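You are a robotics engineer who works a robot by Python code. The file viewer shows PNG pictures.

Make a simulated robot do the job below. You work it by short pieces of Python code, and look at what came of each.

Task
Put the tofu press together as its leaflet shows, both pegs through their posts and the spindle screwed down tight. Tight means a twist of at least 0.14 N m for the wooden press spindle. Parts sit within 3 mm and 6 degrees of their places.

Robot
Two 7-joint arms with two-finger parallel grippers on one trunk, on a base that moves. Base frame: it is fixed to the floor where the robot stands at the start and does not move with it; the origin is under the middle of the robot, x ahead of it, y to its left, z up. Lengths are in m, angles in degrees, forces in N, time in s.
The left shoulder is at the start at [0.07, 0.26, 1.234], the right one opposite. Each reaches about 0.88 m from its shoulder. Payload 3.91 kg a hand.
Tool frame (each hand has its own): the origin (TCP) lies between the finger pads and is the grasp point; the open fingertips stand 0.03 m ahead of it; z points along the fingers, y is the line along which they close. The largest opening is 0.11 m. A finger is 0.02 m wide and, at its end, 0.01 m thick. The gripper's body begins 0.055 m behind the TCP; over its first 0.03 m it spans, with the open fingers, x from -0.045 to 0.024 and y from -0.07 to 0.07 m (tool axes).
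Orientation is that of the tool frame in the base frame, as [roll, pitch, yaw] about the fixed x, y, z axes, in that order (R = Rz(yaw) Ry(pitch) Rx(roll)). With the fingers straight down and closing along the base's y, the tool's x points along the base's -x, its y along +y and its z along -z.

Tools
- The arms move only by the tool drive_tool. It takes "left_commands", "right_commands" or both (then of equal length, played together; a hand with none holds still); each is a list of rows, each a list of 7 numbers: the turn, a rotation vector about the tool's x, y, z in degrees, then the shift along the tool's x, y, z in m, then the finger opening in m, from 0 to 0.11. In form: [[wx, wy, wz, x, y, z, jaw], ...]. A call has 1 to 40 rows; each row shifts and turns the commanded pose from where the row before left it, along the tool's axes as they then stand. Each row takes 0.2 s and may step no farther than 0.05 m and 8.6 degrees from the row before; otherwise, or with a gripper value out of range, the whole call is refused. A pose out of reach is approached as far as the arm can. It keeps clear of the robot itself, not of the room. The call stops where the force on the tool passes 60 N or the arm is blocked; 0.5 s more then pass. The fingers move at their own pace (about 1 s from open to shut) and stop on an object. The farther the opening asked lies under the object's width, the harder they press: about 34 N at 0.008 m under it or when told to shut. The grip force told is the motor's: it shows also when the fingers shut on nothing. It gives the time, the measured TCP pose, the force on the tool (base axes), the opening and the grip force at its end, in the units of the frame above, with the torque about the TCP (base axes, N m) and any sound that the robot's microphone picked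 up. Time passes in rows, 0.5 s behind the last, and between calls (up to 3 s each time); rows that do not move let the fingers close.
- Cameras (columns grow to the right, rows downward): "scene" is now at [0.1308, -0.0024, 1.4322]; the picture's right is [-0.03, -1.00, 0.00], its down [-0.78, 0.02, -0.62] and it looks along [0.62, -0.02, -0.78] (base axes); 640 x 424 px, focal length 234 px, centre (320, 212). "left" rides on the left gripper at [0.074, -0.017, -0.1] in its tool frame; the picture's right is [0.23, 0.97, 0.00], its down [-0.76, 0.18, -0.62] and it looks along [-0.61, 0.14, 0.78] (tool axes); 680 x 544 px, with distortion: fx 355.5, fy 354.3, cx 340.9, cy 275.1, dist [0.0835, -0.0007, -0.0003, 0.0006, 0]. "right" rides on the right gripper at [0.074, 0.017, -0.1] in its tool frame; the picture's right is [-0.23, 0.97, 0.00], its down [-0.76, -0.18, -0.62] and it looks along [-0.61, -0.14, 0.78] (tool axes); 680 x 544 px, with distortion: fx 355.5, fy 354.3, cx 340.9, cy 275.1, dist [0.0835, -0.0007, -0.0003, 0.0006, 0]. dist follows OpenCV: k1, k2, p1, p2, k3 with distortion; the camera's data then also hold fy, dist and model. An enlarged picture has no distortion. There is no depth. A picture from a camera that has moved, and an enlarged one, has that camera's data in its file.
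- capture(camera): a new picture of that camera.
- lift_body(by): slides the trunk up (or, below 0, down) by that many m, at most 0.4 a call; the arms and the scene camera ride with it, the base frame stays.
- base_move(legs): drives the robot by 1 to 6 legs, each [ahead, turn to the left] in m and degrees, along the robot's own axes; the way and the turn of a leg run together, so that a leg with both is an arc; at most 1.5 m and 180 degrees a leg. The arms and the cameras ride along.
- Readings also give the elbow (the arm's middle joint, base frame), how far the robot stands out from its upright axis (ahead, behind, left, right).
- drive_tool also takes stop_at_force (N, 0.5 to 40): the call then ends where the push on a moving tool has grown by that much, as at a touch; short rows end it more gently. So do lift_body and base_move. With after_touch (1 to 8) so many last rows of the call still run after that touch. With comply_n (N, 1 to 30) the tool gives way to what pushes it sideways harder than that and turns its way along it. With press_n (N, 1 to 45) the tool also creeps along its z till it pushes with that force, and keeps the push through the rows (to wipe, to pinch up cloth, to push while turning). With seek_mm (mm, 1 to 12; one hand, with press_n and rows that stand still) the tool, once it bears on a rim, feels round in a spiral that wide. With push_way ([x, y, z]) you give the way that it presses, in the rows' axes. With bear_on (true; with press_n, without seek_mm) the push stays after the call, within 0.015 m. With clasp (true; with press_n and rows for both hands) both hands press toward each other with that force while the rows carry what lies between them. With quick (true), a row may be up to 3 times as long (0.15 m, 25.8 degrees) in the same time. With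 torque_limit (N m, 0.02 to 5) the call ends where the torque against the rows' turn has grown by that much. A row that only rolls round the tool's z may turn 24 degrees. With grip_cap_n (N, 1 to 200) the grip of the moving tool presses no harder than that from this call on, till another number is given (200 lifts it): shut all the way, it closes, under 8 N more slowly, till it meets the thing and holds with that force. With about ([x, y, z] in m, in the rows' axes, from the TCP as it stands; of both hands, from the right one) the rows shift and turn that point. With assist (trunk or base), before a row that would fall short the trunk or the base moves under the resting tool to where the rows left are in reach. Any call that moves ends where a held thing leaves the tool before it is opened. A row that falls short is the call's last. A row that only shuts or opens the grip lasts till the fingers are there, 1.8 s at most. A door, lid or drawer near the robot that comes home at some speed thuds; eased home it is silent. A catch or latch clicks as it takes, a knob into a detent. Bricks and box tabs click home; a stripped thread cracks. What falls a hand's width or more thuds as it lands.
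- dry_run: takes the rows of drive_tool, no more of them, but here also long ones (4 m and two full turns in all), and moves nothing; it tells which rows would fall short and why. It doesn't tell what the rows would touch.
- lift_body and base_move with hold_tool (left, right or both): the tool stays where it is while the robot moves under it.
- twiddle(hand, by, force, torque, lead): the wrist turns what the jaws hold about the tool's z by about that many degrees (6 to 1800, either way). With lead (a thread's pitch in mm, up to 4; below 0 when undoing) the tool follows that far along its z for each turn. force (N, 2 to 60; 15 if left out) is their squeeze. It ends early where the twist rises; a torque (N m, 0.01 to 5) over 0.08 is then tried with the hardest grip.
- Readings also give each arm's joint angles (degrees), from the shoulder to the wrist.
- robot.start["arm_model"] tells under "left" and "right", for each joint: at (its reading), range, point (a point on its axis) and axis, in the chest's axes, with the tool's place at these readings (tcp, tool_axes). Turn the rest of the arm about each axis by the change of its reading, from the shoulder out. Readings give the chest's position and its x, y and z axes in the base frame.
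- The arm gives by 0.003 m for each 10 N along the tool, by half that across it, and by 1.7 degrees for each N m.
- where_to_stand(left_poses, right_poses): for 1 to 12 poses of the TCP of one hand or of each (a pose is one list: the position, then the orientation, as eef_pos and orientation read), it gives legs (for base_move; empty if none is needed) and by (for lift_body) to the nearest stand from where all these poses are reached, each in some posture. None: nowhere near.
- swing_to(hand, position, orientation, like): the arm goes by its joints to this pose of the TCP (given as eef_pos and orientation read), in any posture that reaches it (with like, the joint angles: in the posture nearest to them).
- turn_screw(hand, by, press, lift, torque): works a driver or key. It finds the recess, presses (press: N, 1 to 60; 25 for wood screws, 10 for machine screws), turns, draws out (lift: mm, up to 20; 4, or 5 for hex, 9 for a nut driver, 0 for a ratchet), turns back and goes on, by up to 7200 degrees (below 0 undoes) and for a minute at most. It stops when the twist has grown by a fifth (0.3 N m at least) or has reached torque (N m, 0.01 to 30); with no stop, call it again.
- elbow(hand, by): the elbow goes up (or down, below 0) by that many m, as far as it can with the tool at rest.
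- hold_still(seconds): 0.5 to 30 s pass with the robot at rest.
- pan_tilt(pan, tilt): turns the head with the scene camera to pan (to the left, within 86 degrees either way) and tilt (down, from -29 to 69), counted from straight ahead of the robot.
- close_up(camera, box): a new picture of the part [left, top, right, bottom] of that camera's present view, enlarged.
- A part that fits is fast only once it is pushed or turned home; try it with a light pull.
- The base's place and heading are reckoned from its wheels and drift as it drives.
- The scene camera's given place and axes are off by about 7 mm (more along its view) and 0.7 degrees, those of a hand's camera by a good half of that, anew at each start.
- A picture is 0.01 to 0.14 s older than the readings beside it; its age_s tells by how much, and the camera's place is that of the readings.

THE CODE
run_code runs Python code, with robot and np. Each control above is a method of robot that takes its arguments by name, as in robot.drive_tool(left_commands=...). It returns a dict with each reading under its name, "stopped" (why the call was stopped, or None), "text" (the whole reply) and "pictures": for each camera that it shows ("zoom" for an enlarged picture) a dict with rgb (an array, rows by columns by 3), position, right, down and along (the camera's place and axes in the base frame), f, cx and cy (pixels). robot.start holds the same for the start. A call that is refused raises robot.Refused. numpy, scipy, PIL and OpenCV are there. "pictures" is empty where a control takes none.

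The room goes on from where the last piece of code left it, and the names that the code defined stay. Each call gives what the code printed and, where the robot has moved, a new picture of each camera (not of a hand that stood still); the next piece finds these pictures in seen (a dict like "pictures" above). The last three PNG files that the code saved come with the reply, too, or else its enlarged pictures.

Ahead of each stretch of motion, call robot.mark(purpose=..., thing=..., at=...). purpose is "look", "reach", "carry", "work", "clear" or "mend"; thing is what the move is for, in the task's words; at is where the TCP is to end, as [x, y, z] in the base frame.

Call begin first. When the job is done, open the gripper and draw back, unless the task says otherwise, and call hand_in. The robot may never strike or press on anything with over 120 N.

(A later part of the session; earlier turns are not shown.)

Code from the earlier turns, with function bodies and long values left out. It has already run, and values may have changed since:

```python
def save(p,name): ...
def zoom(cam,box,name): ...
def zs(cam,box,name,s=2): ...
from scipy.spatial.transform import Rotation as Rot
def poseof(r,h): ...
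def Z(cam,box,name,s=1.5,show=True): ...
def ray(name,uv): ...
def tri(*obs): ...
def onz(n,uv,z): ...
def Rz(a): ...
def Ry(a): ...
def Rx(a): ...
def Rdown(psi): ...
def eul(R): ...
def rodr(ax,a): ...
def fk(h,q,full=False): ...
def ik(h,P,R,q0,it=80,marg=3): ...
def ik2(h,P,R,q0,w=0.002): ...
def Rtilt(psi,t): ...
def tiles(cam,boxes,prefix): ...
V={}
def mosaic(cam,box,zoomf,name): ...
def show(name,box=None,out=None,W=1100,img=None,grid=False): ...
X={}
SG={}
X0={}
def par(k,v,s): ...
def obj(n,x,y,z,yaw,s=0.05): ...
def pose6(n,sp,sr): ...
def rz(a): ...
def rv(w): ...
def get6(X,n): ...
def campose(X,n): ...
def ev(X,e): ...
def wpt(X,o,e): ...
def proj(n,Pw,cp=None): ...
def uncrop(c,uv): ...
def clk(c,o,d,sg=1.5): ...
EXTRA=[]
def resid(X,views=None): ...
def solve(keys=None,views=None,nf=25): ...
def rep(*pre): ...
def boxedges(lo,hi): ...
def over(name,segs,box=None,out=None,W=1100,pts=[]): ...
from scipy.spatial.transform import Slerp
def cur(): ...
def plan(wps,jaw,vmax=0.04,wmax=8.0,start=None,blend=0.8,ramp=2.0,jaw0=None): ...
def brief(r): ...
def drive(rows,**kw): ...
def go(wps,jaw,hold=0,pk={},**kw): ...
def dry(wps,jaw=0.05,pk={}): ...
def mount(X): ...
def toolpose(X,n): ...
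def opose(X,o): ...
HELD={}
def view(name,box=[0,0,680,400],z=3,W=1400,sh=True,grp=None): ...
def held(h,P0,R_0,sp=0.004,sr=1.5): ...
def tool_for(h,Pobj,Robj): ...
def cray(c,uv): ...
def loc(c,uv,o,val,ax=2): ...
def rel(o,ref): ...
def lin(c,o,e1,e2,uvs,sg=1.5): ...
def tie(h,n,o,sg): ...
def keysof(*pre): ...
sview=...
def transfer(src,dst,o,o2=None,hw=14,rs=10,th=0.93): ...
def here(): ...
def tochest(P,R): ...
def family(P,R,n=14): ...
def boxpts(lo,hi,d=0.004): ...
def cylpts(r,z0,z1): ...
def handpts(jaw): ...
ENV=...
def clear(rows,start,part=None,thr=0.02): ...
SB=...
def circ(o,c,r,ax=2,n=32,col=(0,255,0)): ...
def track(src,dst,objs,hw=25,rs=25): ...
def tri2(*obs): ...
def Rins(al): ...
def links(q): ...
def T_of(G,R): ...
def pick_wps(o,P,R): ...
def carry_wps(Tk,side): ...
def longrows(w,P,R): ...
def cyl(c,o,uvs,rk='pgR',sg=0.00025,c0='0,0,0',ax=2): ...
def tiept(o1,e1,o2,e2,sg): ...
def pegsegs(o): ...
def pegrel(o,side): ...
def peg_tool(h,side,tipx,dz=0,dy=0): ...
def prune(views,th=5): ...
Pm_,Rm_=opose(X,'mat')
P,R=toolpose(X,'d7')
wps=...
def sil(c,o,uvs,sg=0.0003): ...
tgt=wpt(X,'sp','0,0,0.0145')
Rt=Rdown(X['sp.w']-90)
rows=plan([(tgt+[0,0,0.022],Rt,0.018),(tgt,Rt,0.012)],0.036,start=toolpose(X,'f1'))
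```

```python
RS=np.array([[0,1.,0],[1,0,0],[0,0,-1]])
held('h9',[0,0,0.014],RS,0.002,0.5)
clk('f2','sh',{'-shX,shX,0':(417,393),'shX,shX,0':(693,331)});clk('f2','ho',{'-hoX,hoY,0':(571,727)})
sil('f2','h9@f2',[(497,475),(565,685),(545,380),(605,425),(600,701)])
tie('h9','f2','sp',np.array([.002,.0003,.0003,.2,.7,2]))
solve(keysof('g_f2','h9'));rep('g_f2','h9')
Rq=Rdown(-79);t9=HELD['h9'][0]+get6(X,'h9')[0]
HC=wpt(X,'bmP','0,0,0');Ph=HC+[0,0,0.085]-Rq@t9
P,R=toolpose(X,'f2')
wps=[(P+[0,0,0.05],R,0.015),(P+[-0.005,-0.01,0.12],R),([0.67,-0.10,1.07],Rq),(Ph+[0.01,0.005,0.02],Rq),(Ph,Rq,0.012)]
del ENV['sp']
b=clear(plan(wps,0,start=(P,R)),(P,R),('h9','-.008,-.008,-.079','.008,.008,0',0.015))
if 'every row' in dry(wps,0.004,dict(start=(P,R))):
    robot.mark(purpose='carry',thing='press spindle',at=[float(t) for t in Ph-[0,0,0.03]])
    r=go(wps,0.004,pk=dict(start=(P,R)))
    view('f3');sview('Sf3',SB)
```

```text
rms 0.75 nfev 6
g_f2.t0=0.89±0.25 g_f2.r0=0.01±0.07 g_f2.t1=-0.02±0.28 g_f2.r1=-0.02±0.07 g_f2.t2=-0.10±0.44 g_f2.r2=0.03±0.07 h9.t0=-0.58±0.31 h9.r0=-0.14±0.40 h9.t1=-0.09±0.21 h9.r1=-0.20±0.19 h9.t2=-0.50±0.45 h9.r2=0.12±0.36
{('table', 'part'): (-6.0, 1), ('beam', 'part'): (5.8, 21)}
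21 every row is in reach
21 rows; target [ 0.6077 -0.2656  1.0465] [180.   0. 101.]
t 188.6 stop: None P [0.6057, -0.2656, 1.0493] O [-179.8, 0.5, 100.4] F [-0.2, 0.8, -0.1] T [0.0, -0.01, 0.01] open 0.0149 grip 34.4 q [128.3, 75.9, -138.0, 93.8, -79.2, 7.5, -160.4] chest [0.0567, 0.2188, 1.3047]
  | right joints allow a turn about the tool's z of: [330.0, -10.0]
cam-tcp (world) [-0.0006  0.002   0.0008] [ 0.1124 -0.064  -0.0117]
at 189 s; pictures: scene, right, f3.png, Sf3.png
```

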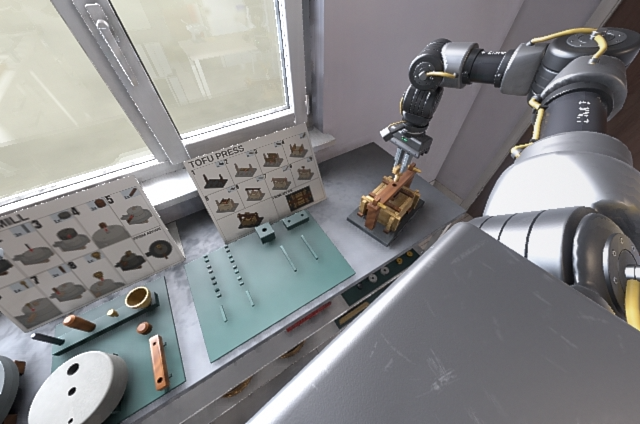

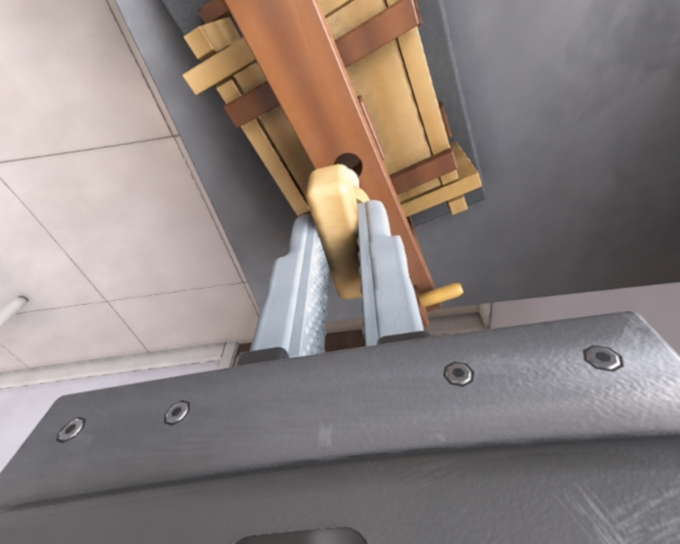

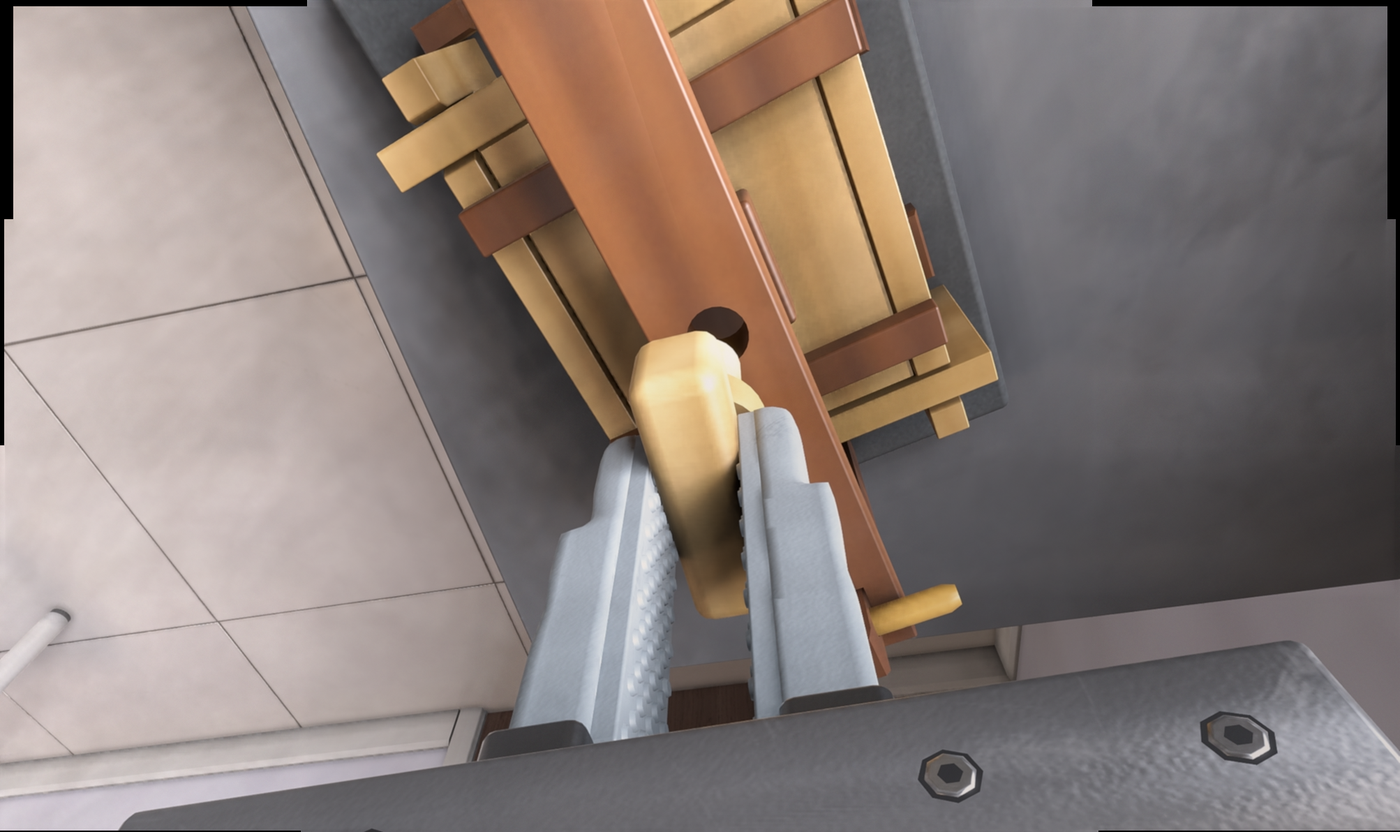

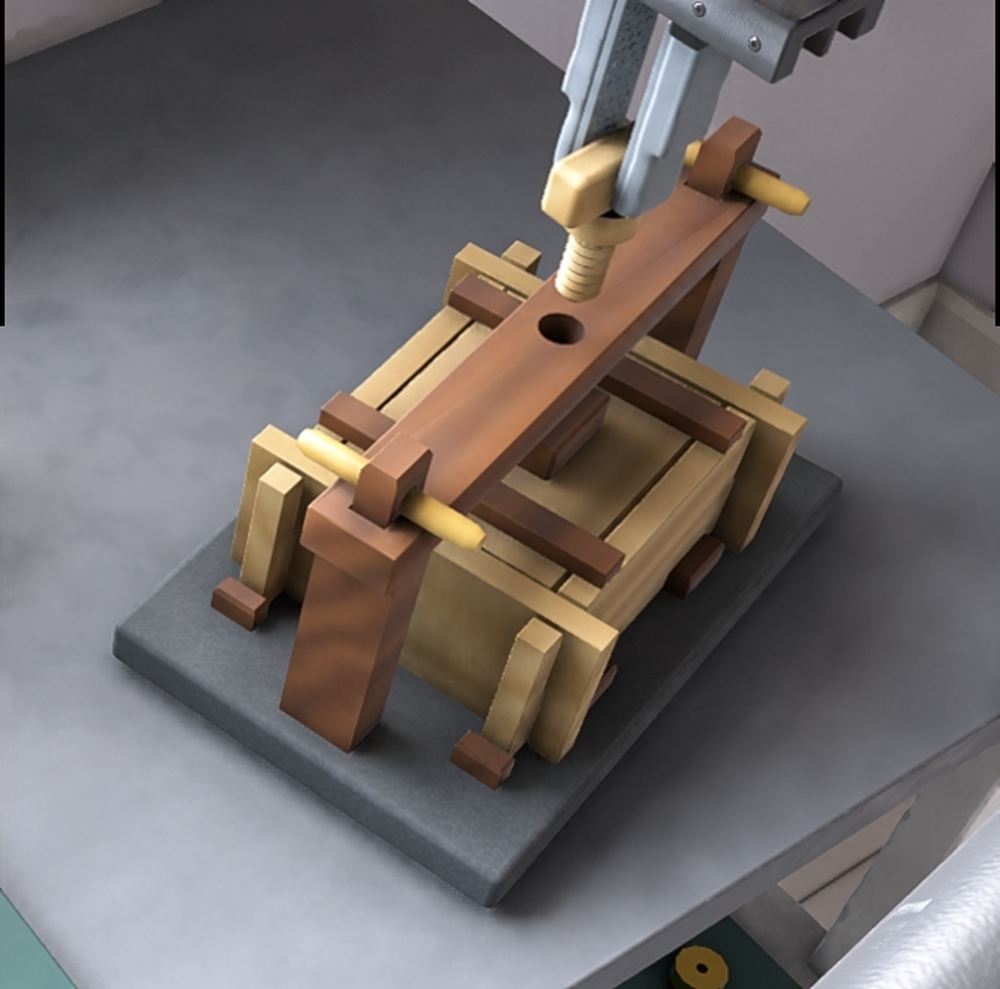

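```python
for o in ['pr','eLo','eRo','bmP']: transfer('Sc3','Sf3',o)
clk('f3','eLo',{'-wT,-eL,0':(375,154),'wT,-eL,0':(402,192)});clk('f3','eRo',{'-wT,eL,0':(988,350),'wT,eL,0':(998,378)})
clk('f3','wN',{'-wL,-wT,0':(381,79),'-wL,wT,0':(416,57)});clk('f3','wF',{'wL,wT,0':(969,427),'wL,-wT,0':(939,438)})
clk('f3','lidP',{'-batX,batO,batZ':(458,214),'-batX,batI,batZ':(485,256),'batX,-batI,batZ':(936,307),'batX,-batO,batZ':(948,342)})
clk('f3','bmP',{'0,0,0':(718,335)},2.5)
solve(keysof('g_f3','g_Sf3'));prune(['f3','Sf3']);rep('g_f3');print(rel('h9@f3','bmP'))
def spsegs(o):
    s=[(wpt(X,o,'0,0,0'),wpt(X,o,'0,0,-.09'),(255,0,0))]
    for z,rr in [(-.022,.013),(-.032,.013),(-.05,.008),(-.068,.008),(-.072,.006)]: s+=circ(o,f'0,0,{z}',rr)
    return s
over('Sf3',spsegs('h9@f3')+circ('bmP','0,0,0',.0085,col=(0,200,255)),[310,70,450,240],W=1100)
show('Sf3',[330,130,420,220],'thr',900)
```

```text
transferred 6
transferred 4
transferred 1
transferred 3
rms 0.75 nfev 5
g_f3.t0=0.18±0.33 g_f3.r0=-0.02±0.06 g_f3.t1=-0.68±0.31 g_f3.r1=-0.00±0.06 g_f3.t2=-0.20±0.35 g_f3.r2=0.07±0.05
(array([-1.75,  2.43, 88.28]), array([ -0.61,  -0.02, -12.83]))
at 189 s; pictures: Sf3_o.png, thr.png
```

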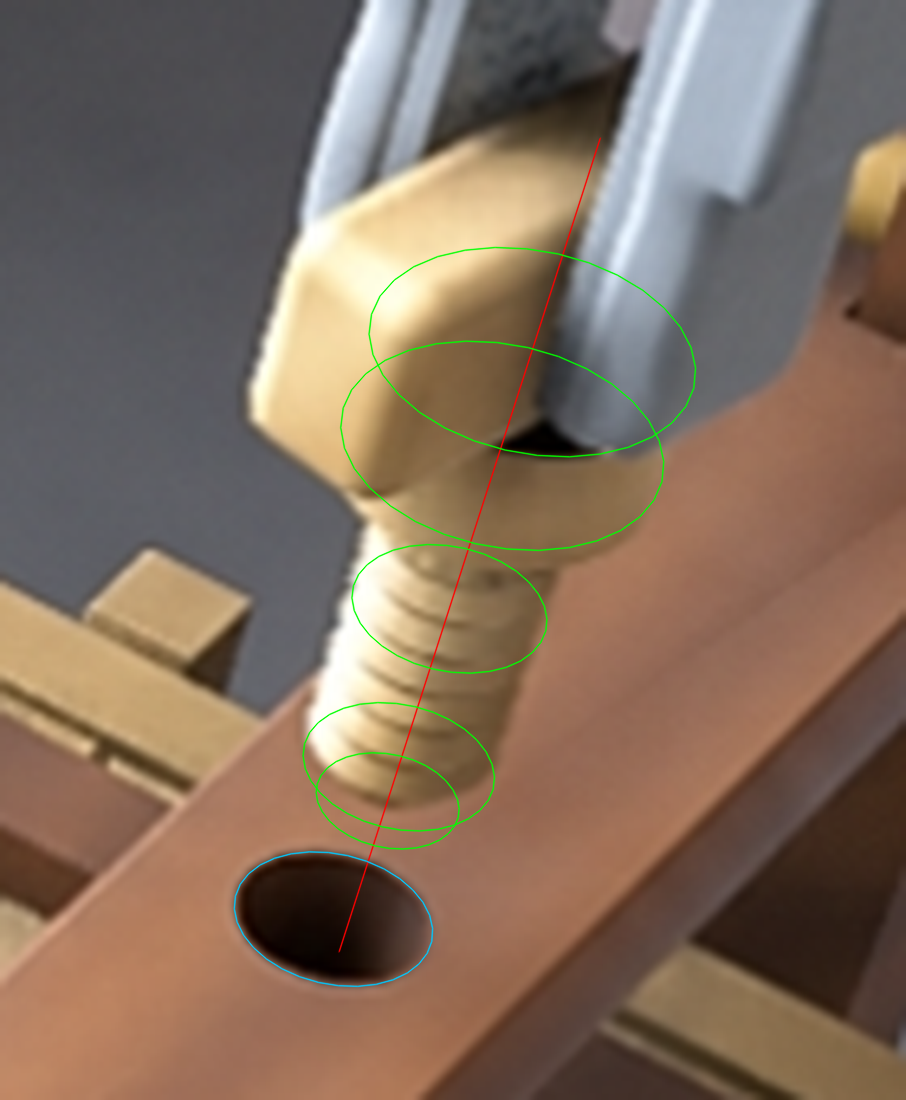

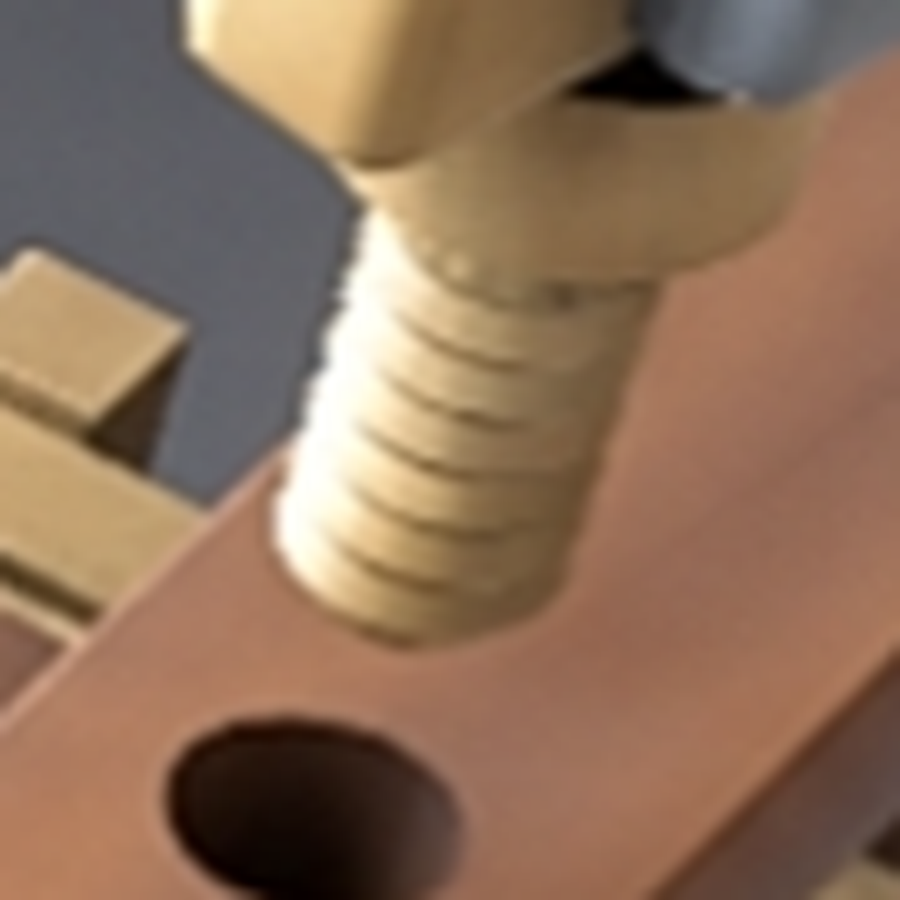

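```python
Pz,Rz_=tool_for('h9',HC,rz(X['bmP.w']-12.8))
wps=[(Pz+[0,0,0.078],Rz_,0.004),(Pz+[0,0,0.062],Rz_,0.003),(Pz+[0,0,0.034],Rz_,0.003)]
r=go(wps,0.004,pk=dict(start=toolpose(X,'f3')),stop_at_force=4)
view('f4',[100,0,560,380],W=1100);sview('Sf4',SB)
```

```text
20 rows; target [ 0.6078 -0.2657  0.9955] [-179.86   -0.2   100.49]
t 192.6 stop: stopped in row 17 (right hand): the force on the tool changed by as much as was asked; the commanded pose now lies on the row's line, as far along as the tool got P [0.609, -0.2677, 1.0074] O [179.9, -0.1, 100.6] F [0.2, -0.3, 0.9] T [-0.09, 0.06, 0.01] open 0.0149 grip 33.9 q [117.6, 76.5, -133.2, 91.5, -73.5, 5.9, -161.9] chest [0.0573, 0.2186, 1.3031]
  | right joints allow a turn about the tool's z of: [330.0, -10.0]
  | stopped in row 17 (right hand): the force on the tool changed by as much as was asked; the commanded pose now lies on the row's line, as far along as the tool got
cam-tcp (world) [-0.0008  0.0002  0.0017] [ 0.1579 -0.089  -0.0574]
at 193 s; pictures: scene, right, f4.png, Sf4.png
```

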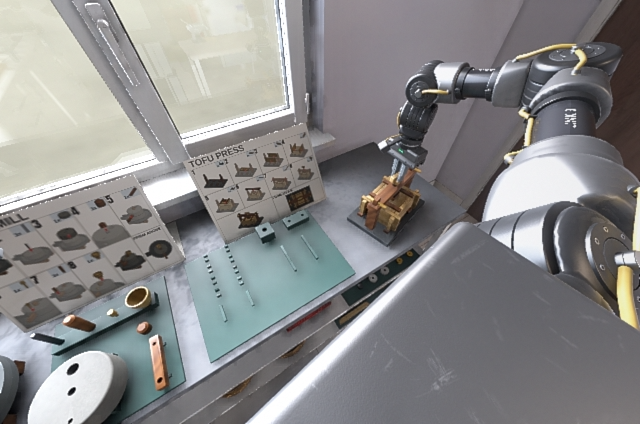

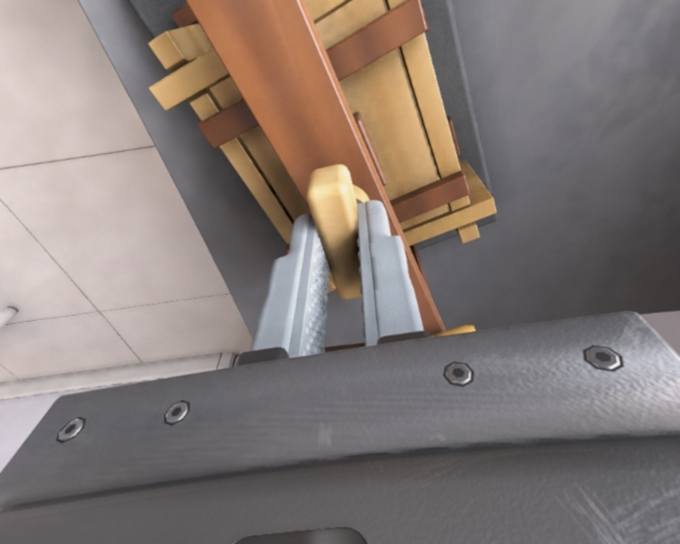

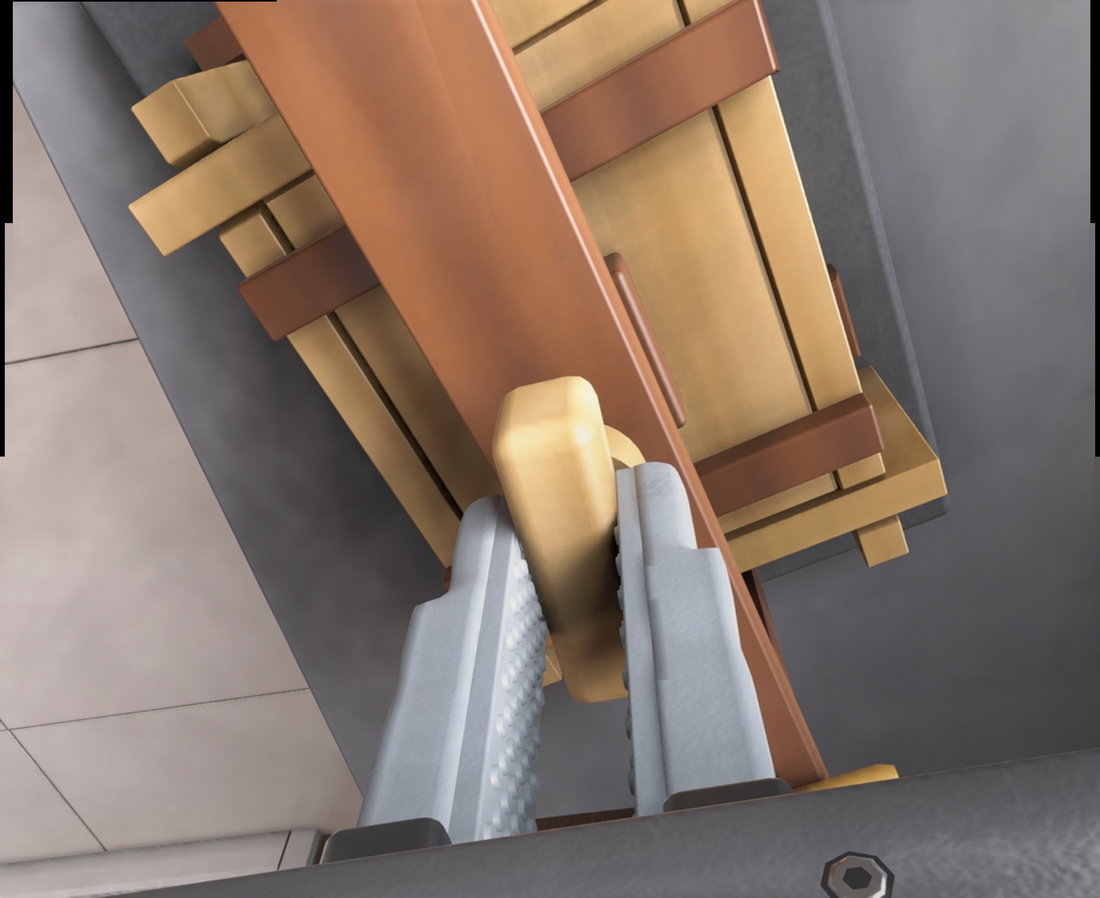

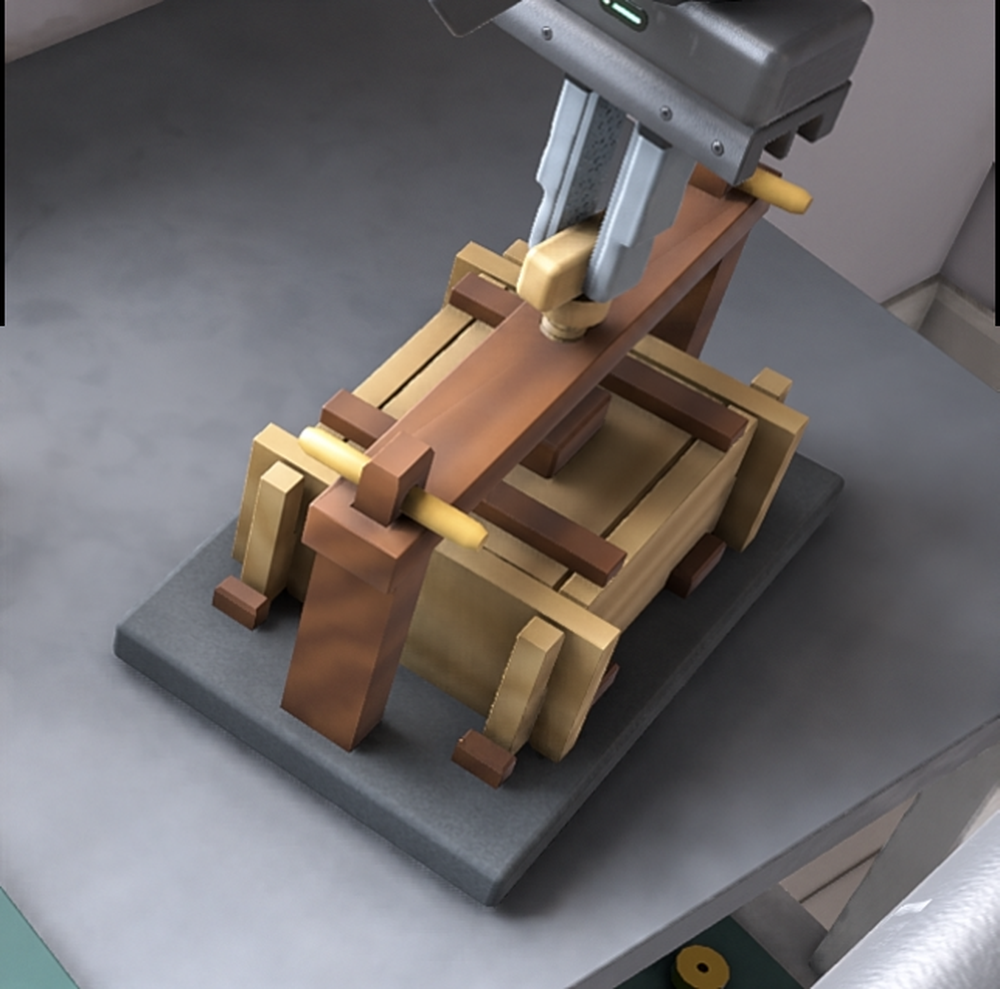

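```python
clk('f4','eLo',{'-wT,-eL,0':(128,207),'wT,-eL,0':(164,256)});clk('f4','eRo',{'-wT,eL,0':(937,460),'wT,eL,0':(946,493)})
clk('f4','wN',{'-wL,-wT,0':(130,108),'-wL,wT,0':(175,80)});clk('f4','wF',{'wL,wT,0':(908,552),'wL,-wT,0':(871,567)})
clk('f4','lidP',{'-batX,batO,batZ':(237,288),'-batX,batI,batZ':(275,342),'batX,-batI,batZ':(870,405),'batX,-batO,batZ':(884,449)})
solve(keysof('g_f4'),views=['f4']);e=rel('h9@f4','bmP');print(e)
t9=HELD['h9'][0]+get6(X,'h9')[0]
if abs(e[0][:2]).max()<1.5:
    robot.mark(purpose='work',thing='press spindle (screw down)',at=[float(t) for t in Pz+[0,0,0.034]])
    rows=[[0,0,a,0,0,0.004*a/360+(0.0005 if i==0 else 0),0.004] for i,a in enumerate([6,10]+[14]*21+[7])]
    r=drive(rows,torque_limit=0.17,about=[float(t9[0]),float(t9[1]),0.0])
    sview('Sf5',SB)
```

```text
rms 0.66 nfev 6
(array([-0.39, -0.71, 46.34]), array([  0.09,  -0.35, -12.73]))
t 197.7 stop: None P [0.6075, -0.2677, 1.0032] O [179.9, 0.0, 143.7] F [0.5, -0.3, 4.7] T [-0.07, 0.07, 0.04] open 0.0149 grip 34.1 q [102.4, 78.4, -113.4, 90.2, -78.7, 2.5, 153.0] chest [0.0571, 0.2189, 1.3035]
  | right joints allow a turn about the tool's z of: [20.0, -320.0]
at 198 s; pictures: scene, right, Sf5.png
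```

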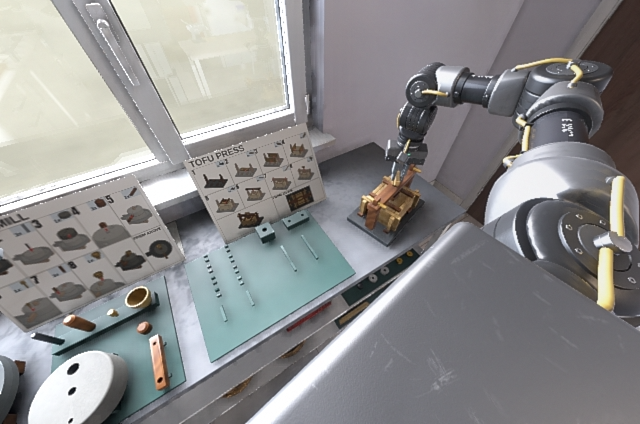

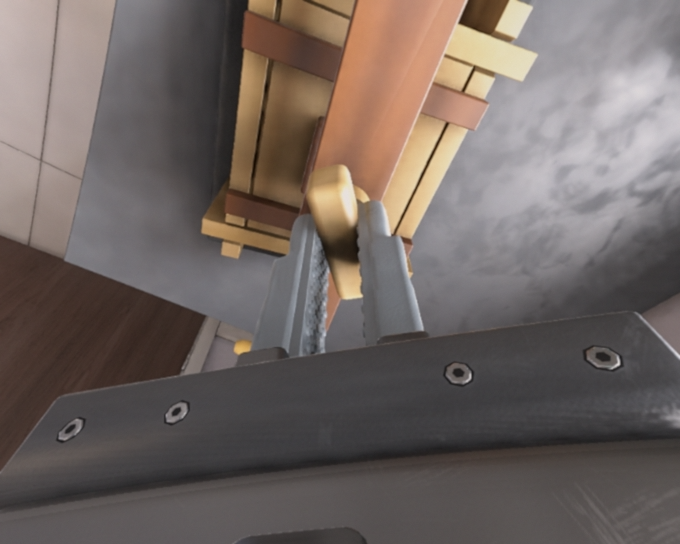

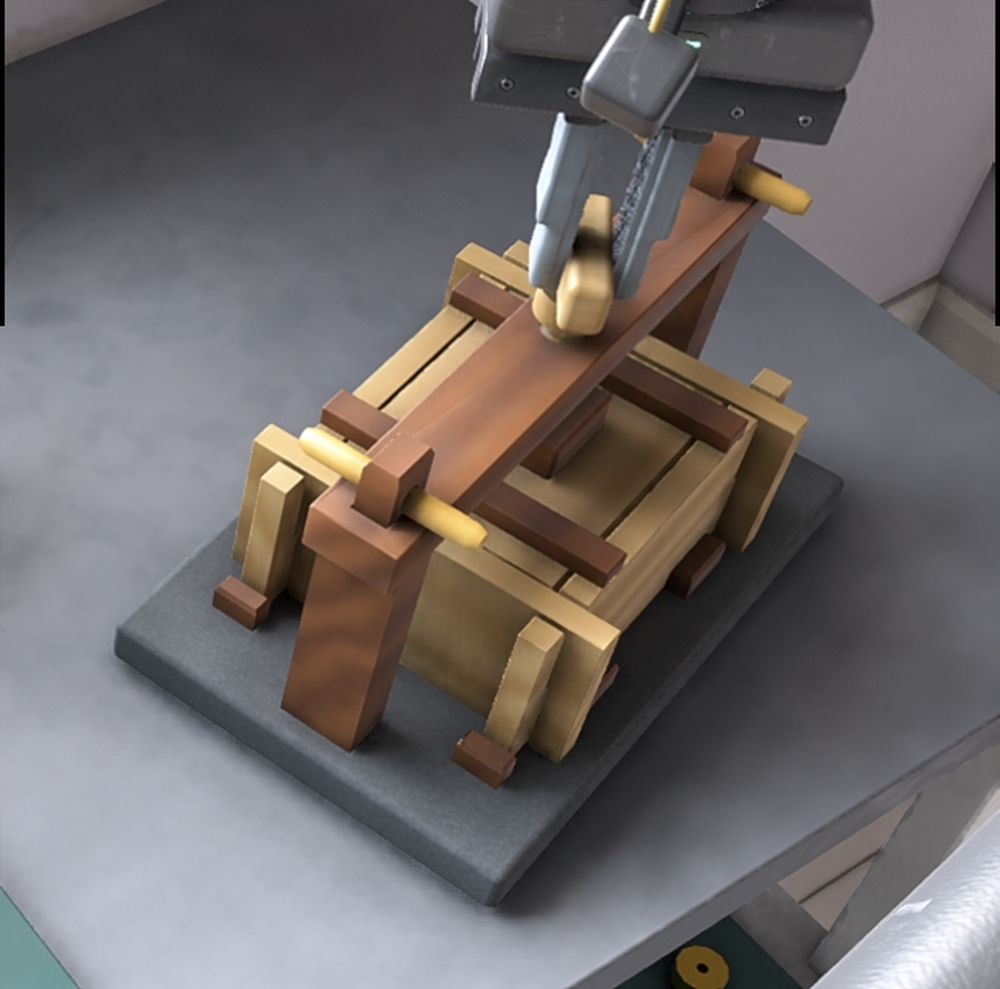

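```python
AB=[float(t9[0]),float(t9[1]),0.0]
def regrip(back,jaw,up=0.0):
    n=int(np.ceil(back/22.5));rows=[[0]*6+[0.07]]+[[0,0,-back/n,0,0,0,0.07]]*n
    if up: rows+=[[0,0,0,0,0,-up,0.07]]
    else: rows+=[[0]*6+[0.07]]
    return drive(rows+[[0]*6+[jaw]])
def turn(angs,jaw,tl=0.17,pre=0.0005):
    return drive([[0,0,a,0,0,0.004*a/360+(pre if i==0 else 0),jaw] for i,a in enumerate(angs)],torque_limit=tl)
r=regrip(270,0.044,0.001)
if abs(r['right_opening']-0.0535)<0.002:
    r=turn([6,9]+[12]*20+[9,6],0.044)
    view('f6',[100,0,560,380],W=1100);sview('Sf6',SB)
```

```text
t 202.6 stop: None P [0.608, -0.2672, 1.0019] O [-179.8, -0.1, 53.7] F [-0.7, 0.1, 1.4] T [-0.02, -0.03, -0.02] open 0.0527 grip 29.0 q [113.0, 77.0, -128.1, 90.8, -74.3, 5.1, -115.9] chest [0.0574, 0.2186, 1.3033]
  | right joints allow a turn about the tool's z of: [290.0, -50.0]
t 207.8 stop: None P [0.6081, -0.2678, 0.9993] O [-179.9, 0.2, 143.7] F [0.5, -3.7, -0.5] T [-0.02, 0.01, 0.03] open 0.0527 grip 29.2 q [100.9, 78.4, -111.9, 90.4, -78.7, 1.9, 153.1] chest [0.0566, 0.218, 1.3033]
  | right joints allow a turn about the tool's z of: [20.0, -330.0]
cam-tcp (world) [-0.      0.001   0.0023] [ 0.1665 -0.0264  0.1663]
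at 208 s; pictures: scene, right, f6.png, Sf6.png
```

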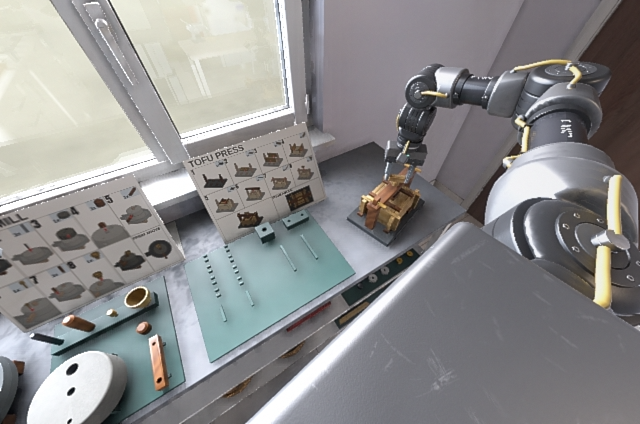

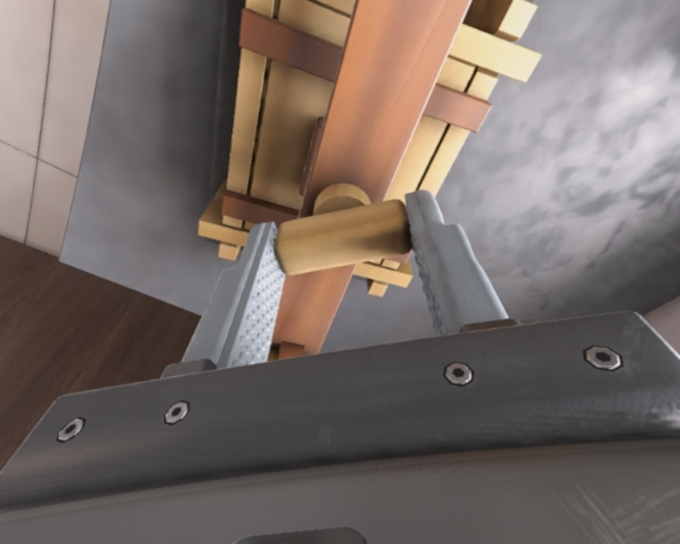

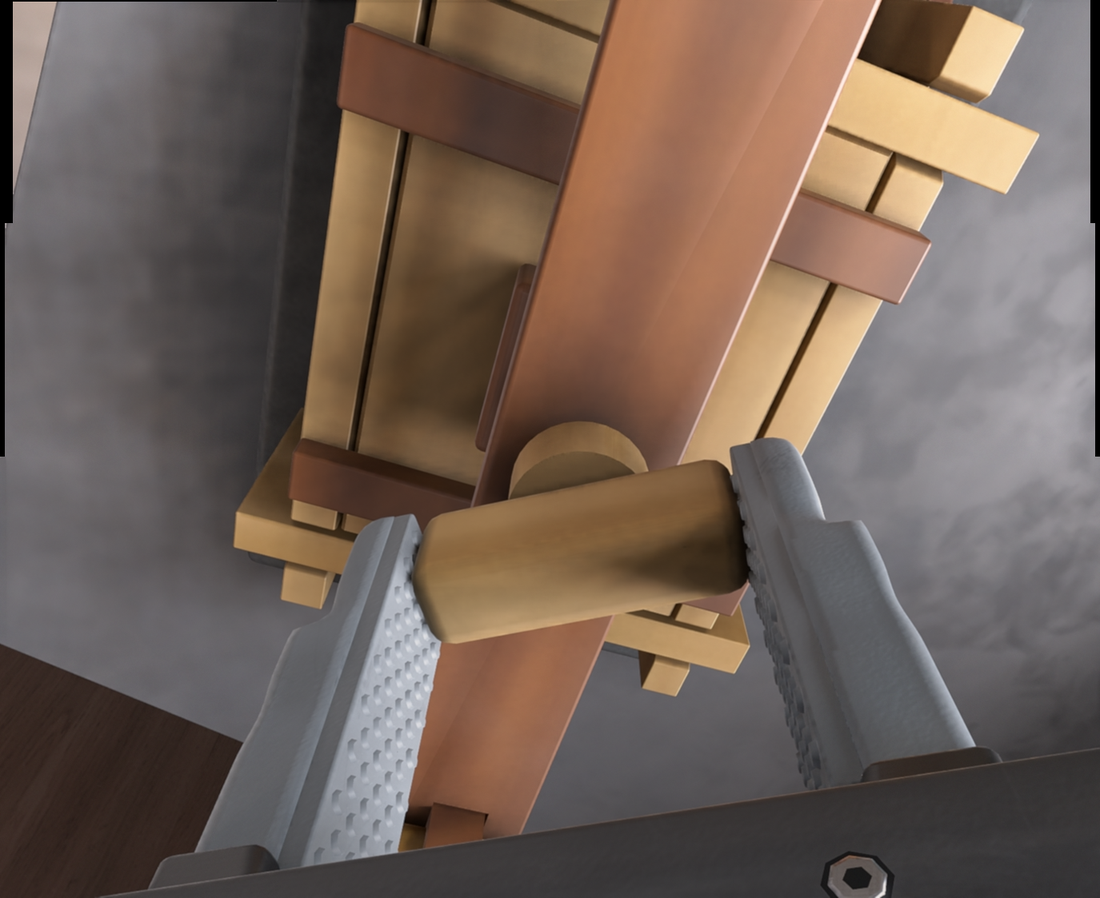

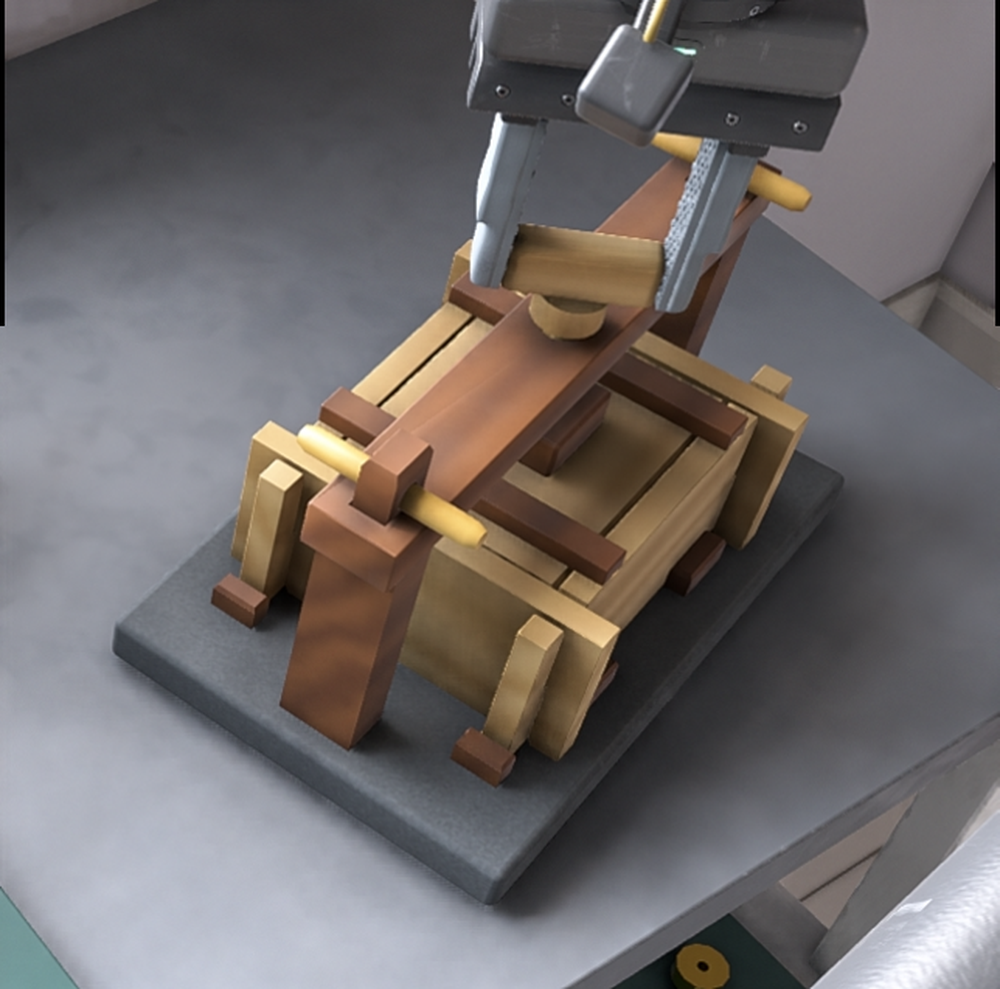

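```python
clk('f6','eLo',{'-wT,eL,0':(1040,133),'wT,eL,0':(1007,194)});clk('f6','eRo',{'-wT,eL,0':(750,645),'wT,eL,0':(735,674),'-wT,-eL,0':(236,512),'wT,-eL,0':(234,547)})
clk('f6','wN',{'wL,-wT,0':(281,599),'wL,wT,0':(320,609)});clk('f6','wF',{'wL,wT,0':(677,696),'wL,-wT,0':(641,687),'-wL,wT,0':(1024,27)})
clk('f6','lidP',{'-batX,batO,batZ':(346,26),'-batX,batI,batZ':(338,106),'batX,batO,batZ':(932,241),'batX,batI,batZ':(899,304)})
solve(keysof('g_f6'),views=['f6'])
obj('s6',*wpt(X,'bmP','0,0,.04'),143.7-180+90-90,s=0.003)
X0['s6.x'],X0['s6.y']=X['bmP.x'],X['bmP.y'];SG['s6.x']=SG['s6.y']=0.0004
sil('f6','s6',[(480,505),(660,469),(480,640),(690,601)])
solve(keysof('s6'),views=['f6']);print(rel('s6','bmP'),rel('s6','T:f6'))
over('f6',circ('s6','0,0,-.022',.013)+circ('s6','0,0,-.034',.013)+circ('s6','0,0,-.036',.013,col=(255,0,0)),[560,470,900,720],W=900)
```

```text
rms 0.62 nfev 7
rms 0.63 nfev 5
(array([-0.09,  0.15, 40.68]), array([  0.  ,   0.  , -59.46])) (array([ 0.6 ,  0.12, 10.94]), array([ 179.95,   -0.09, -179.84]))
at 208 s; pictures: f6_o.png
```

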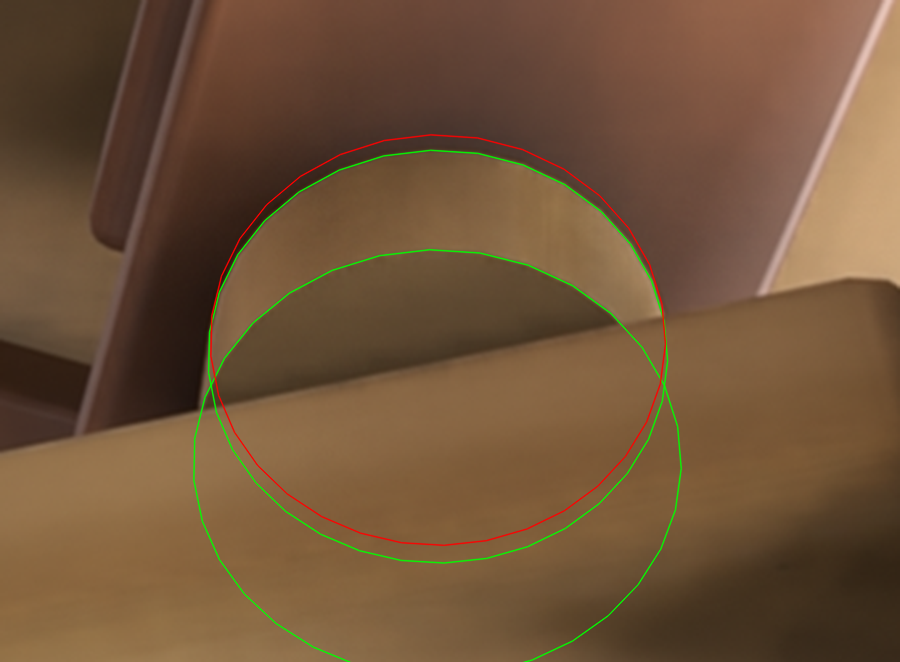

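```python
def turn(angs,jaw,tl=0.17,pre=0.0003,lead=0.0036):
    return drive([[0,0,a,0,0,lead*a/360+(pre if i==0 else 0),jaw] for i,a in enumerate(angs)],torque_limit=tl)
r=regrip(270,0.004,0.003)
if abs(r['right_opening']-0.015)<0.002:
    r=turn([5]+[10]*26+[5],0.004)
    view('f7',[100,0,560,380],W=1100)
    track('f6','f7',['eLo','eRo','wN','wF','lidP'])
```

```text
t 212.1 stop: None P [0.6075, -0.2685, 1.0034] O [-179.9, -0.1, 53.8] F [1.2, -1.1, 1.0] T [-0.02, 0.05, 0.04] open 0.0148 grip 33.8 q [112.7, 77.3, -127.1, 90.8, -75.0, 4.9, -116.1] chest [0.0558, 0.2193, 1.3036]
  | right joints allow a turn about the tool's z of: [290.0, -50.0]
t 218.2 stop: None P [0.6078, -0.2688, 1.0018] O [179.9, 0.1, 143.2] F [1.8, -2.3, 1.9] T [-0.16, -0.06, 0.02] open 0.0148 grip 33.5 q [102.7, 78.4, -114.2, 90.2, -78.0, 2.5, 153.4] chest [0.056, 0.2194, 1.3038]
  | right joints allow a turn about the tool's z of: [20.0, -320.0]
cam-tcp (world) [-0.0004  0.0014  0.0003] [0.1452 0.0977 0.1251]
transferred 2
transferred 2
transferred 2
transferred 1
transferred 4
rms 0.63 nfev 6
at 218 s; pictures: scene, right, f7.png
```

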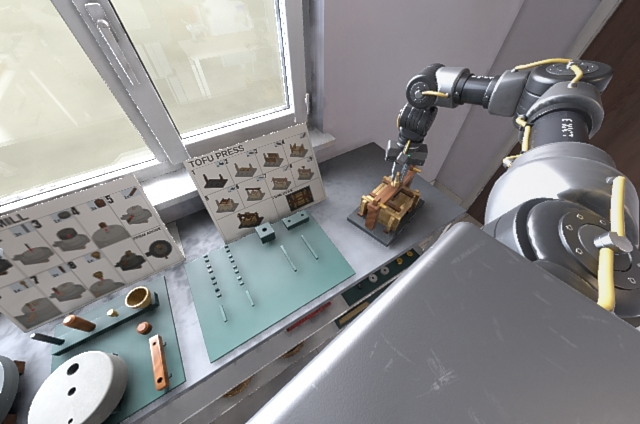

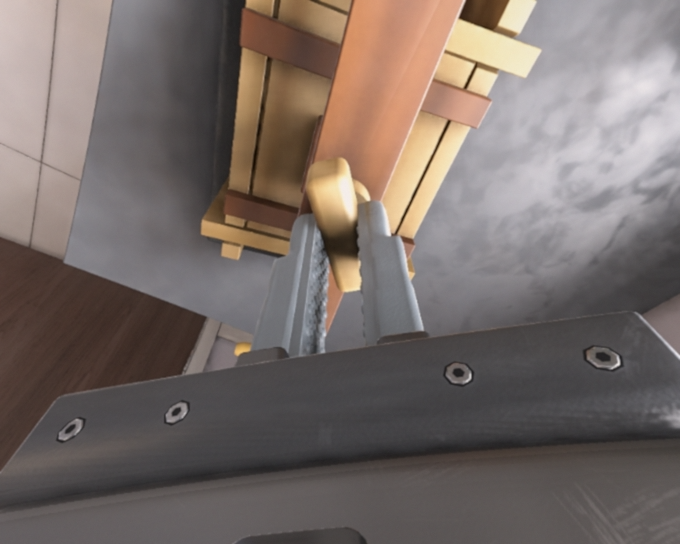

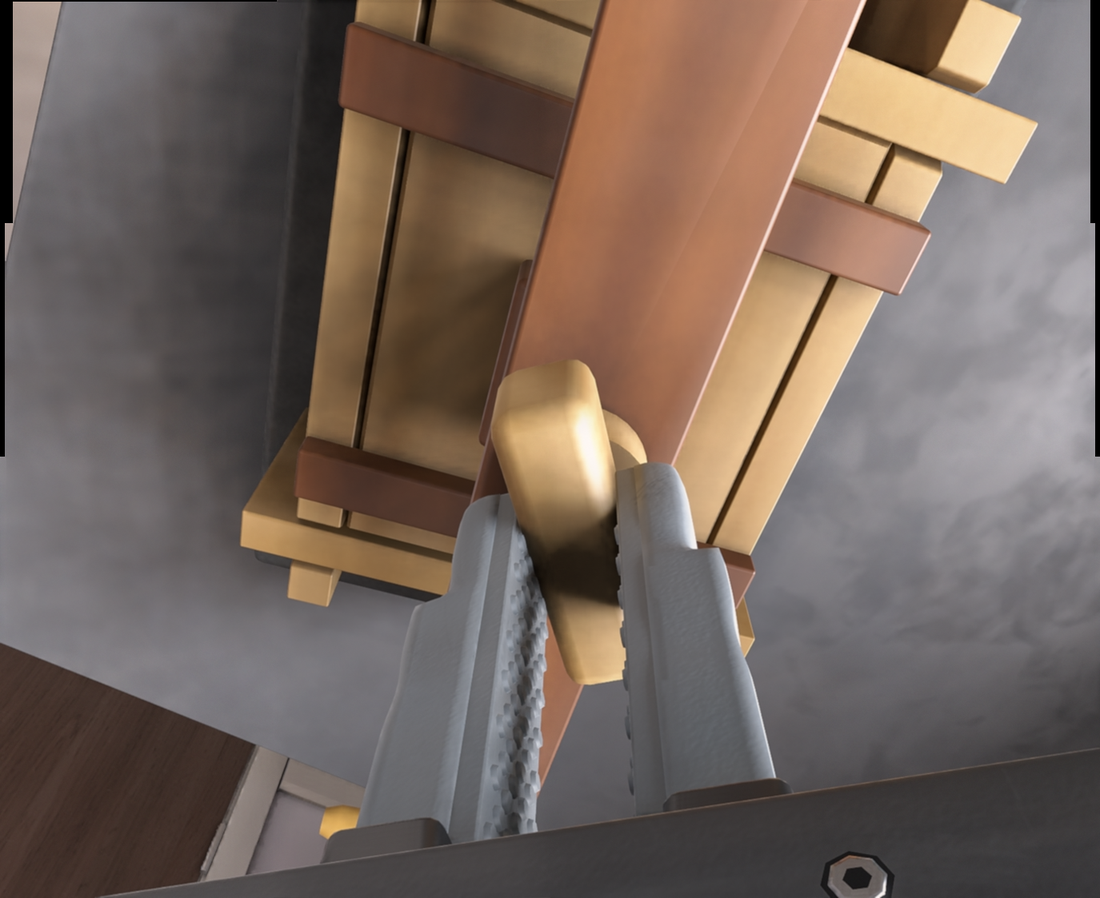

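```python
def spfit(name,vw,yaw,pts,z=.038):
    obj(name,*wpt(X,'bmP',f'0,0,{z}'),yaw,s=0.003);SG[name+'.x']=SG[name+'.y']=0.0004
    sil(vw,name,pts);solve(keysof(name+'.'),views=[vw]);print(rel(name,'bmP'),rel(name,'T:'+vw))
spfit('s7','f7',53.2,[(496,460),(567,670),(540,364),(603,410),(600,683)])
over('f7',circ('s7','0,0,-.022',.013)+circ('s7','0,0,-.034',.013),[560,420,900,720],W=700)
```

```text
rms 0.64 nfev 6
(array([-0.69, -0.01, 37.39]), array([ 0.  ,  0.  , 30.65])) (array([ 1.35,  0.39, 16.05]), array([179.97,  -0.17,  89.46]))
at 218 s; pictures: f7_o.png
```

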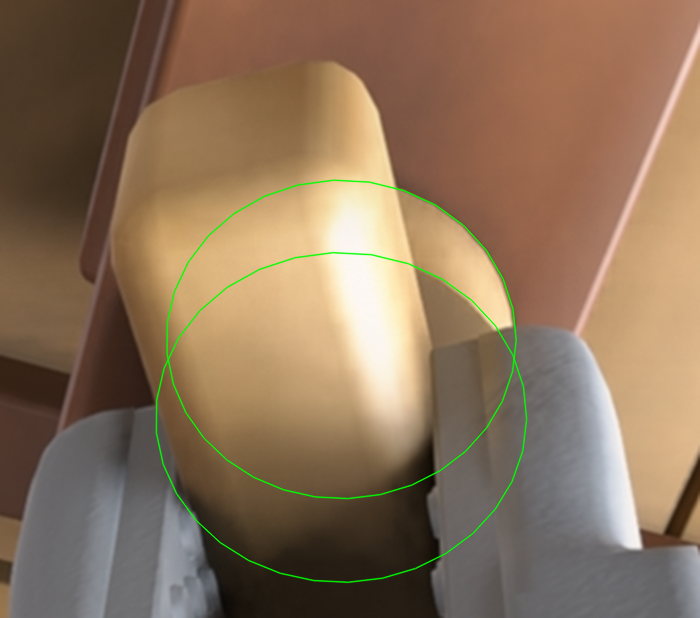

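```python
r=regrip(270,0.040,-0.0005)
if abs(r['right_opening']-0.053)<0.002:
    r=turn([5]+[10]*15+[7,5,3]+[2]*21,0.040,tl=0.09,pre=0,lead=0.004)
    sview('Sf8',SB)
```

```text
t 223.1 stop: None P [0.6072, -0.2689, 0.9988] O [-179.7, 0.0, 53.5] F [-0.2, 0.2, 0.3] T [0.01, -0.01, -0.01] open 0.0529 grip 34.4 q [113.5, 76.8, -129.3, 91.0, -73.7, 5.1, -115.3] chest [0.0564, 0.2193, 1.3028]
  | right joints allow a turn about the tool's z of: [290.0, -50.0]
t 231.2 stop: stopped in row 36 (right hand): the torque grew by the amount asked; the commanded pose is now the measured one P [0.6076, -0.2689, 0.9975] O [179.9, -0.2, -148.1] F [-0.6, -1.1, 1.1] T [-0.04, -0.05, -0.12] open 0.0529 grip 34.2 q [104.0, 77.9, -117.0, 90.0, -76.9, 2.9, 85.0] chest [0.0574, 0.2185, 1.305]
  | right joints allow a turn about the tool's z of: [80.0, -260.0]
  | stopped in row 36 (right hand): the torque grew by the amount asked; the commanded pose is now the measured one
at 231 s; pictures: scene, right, Sf8.png
```

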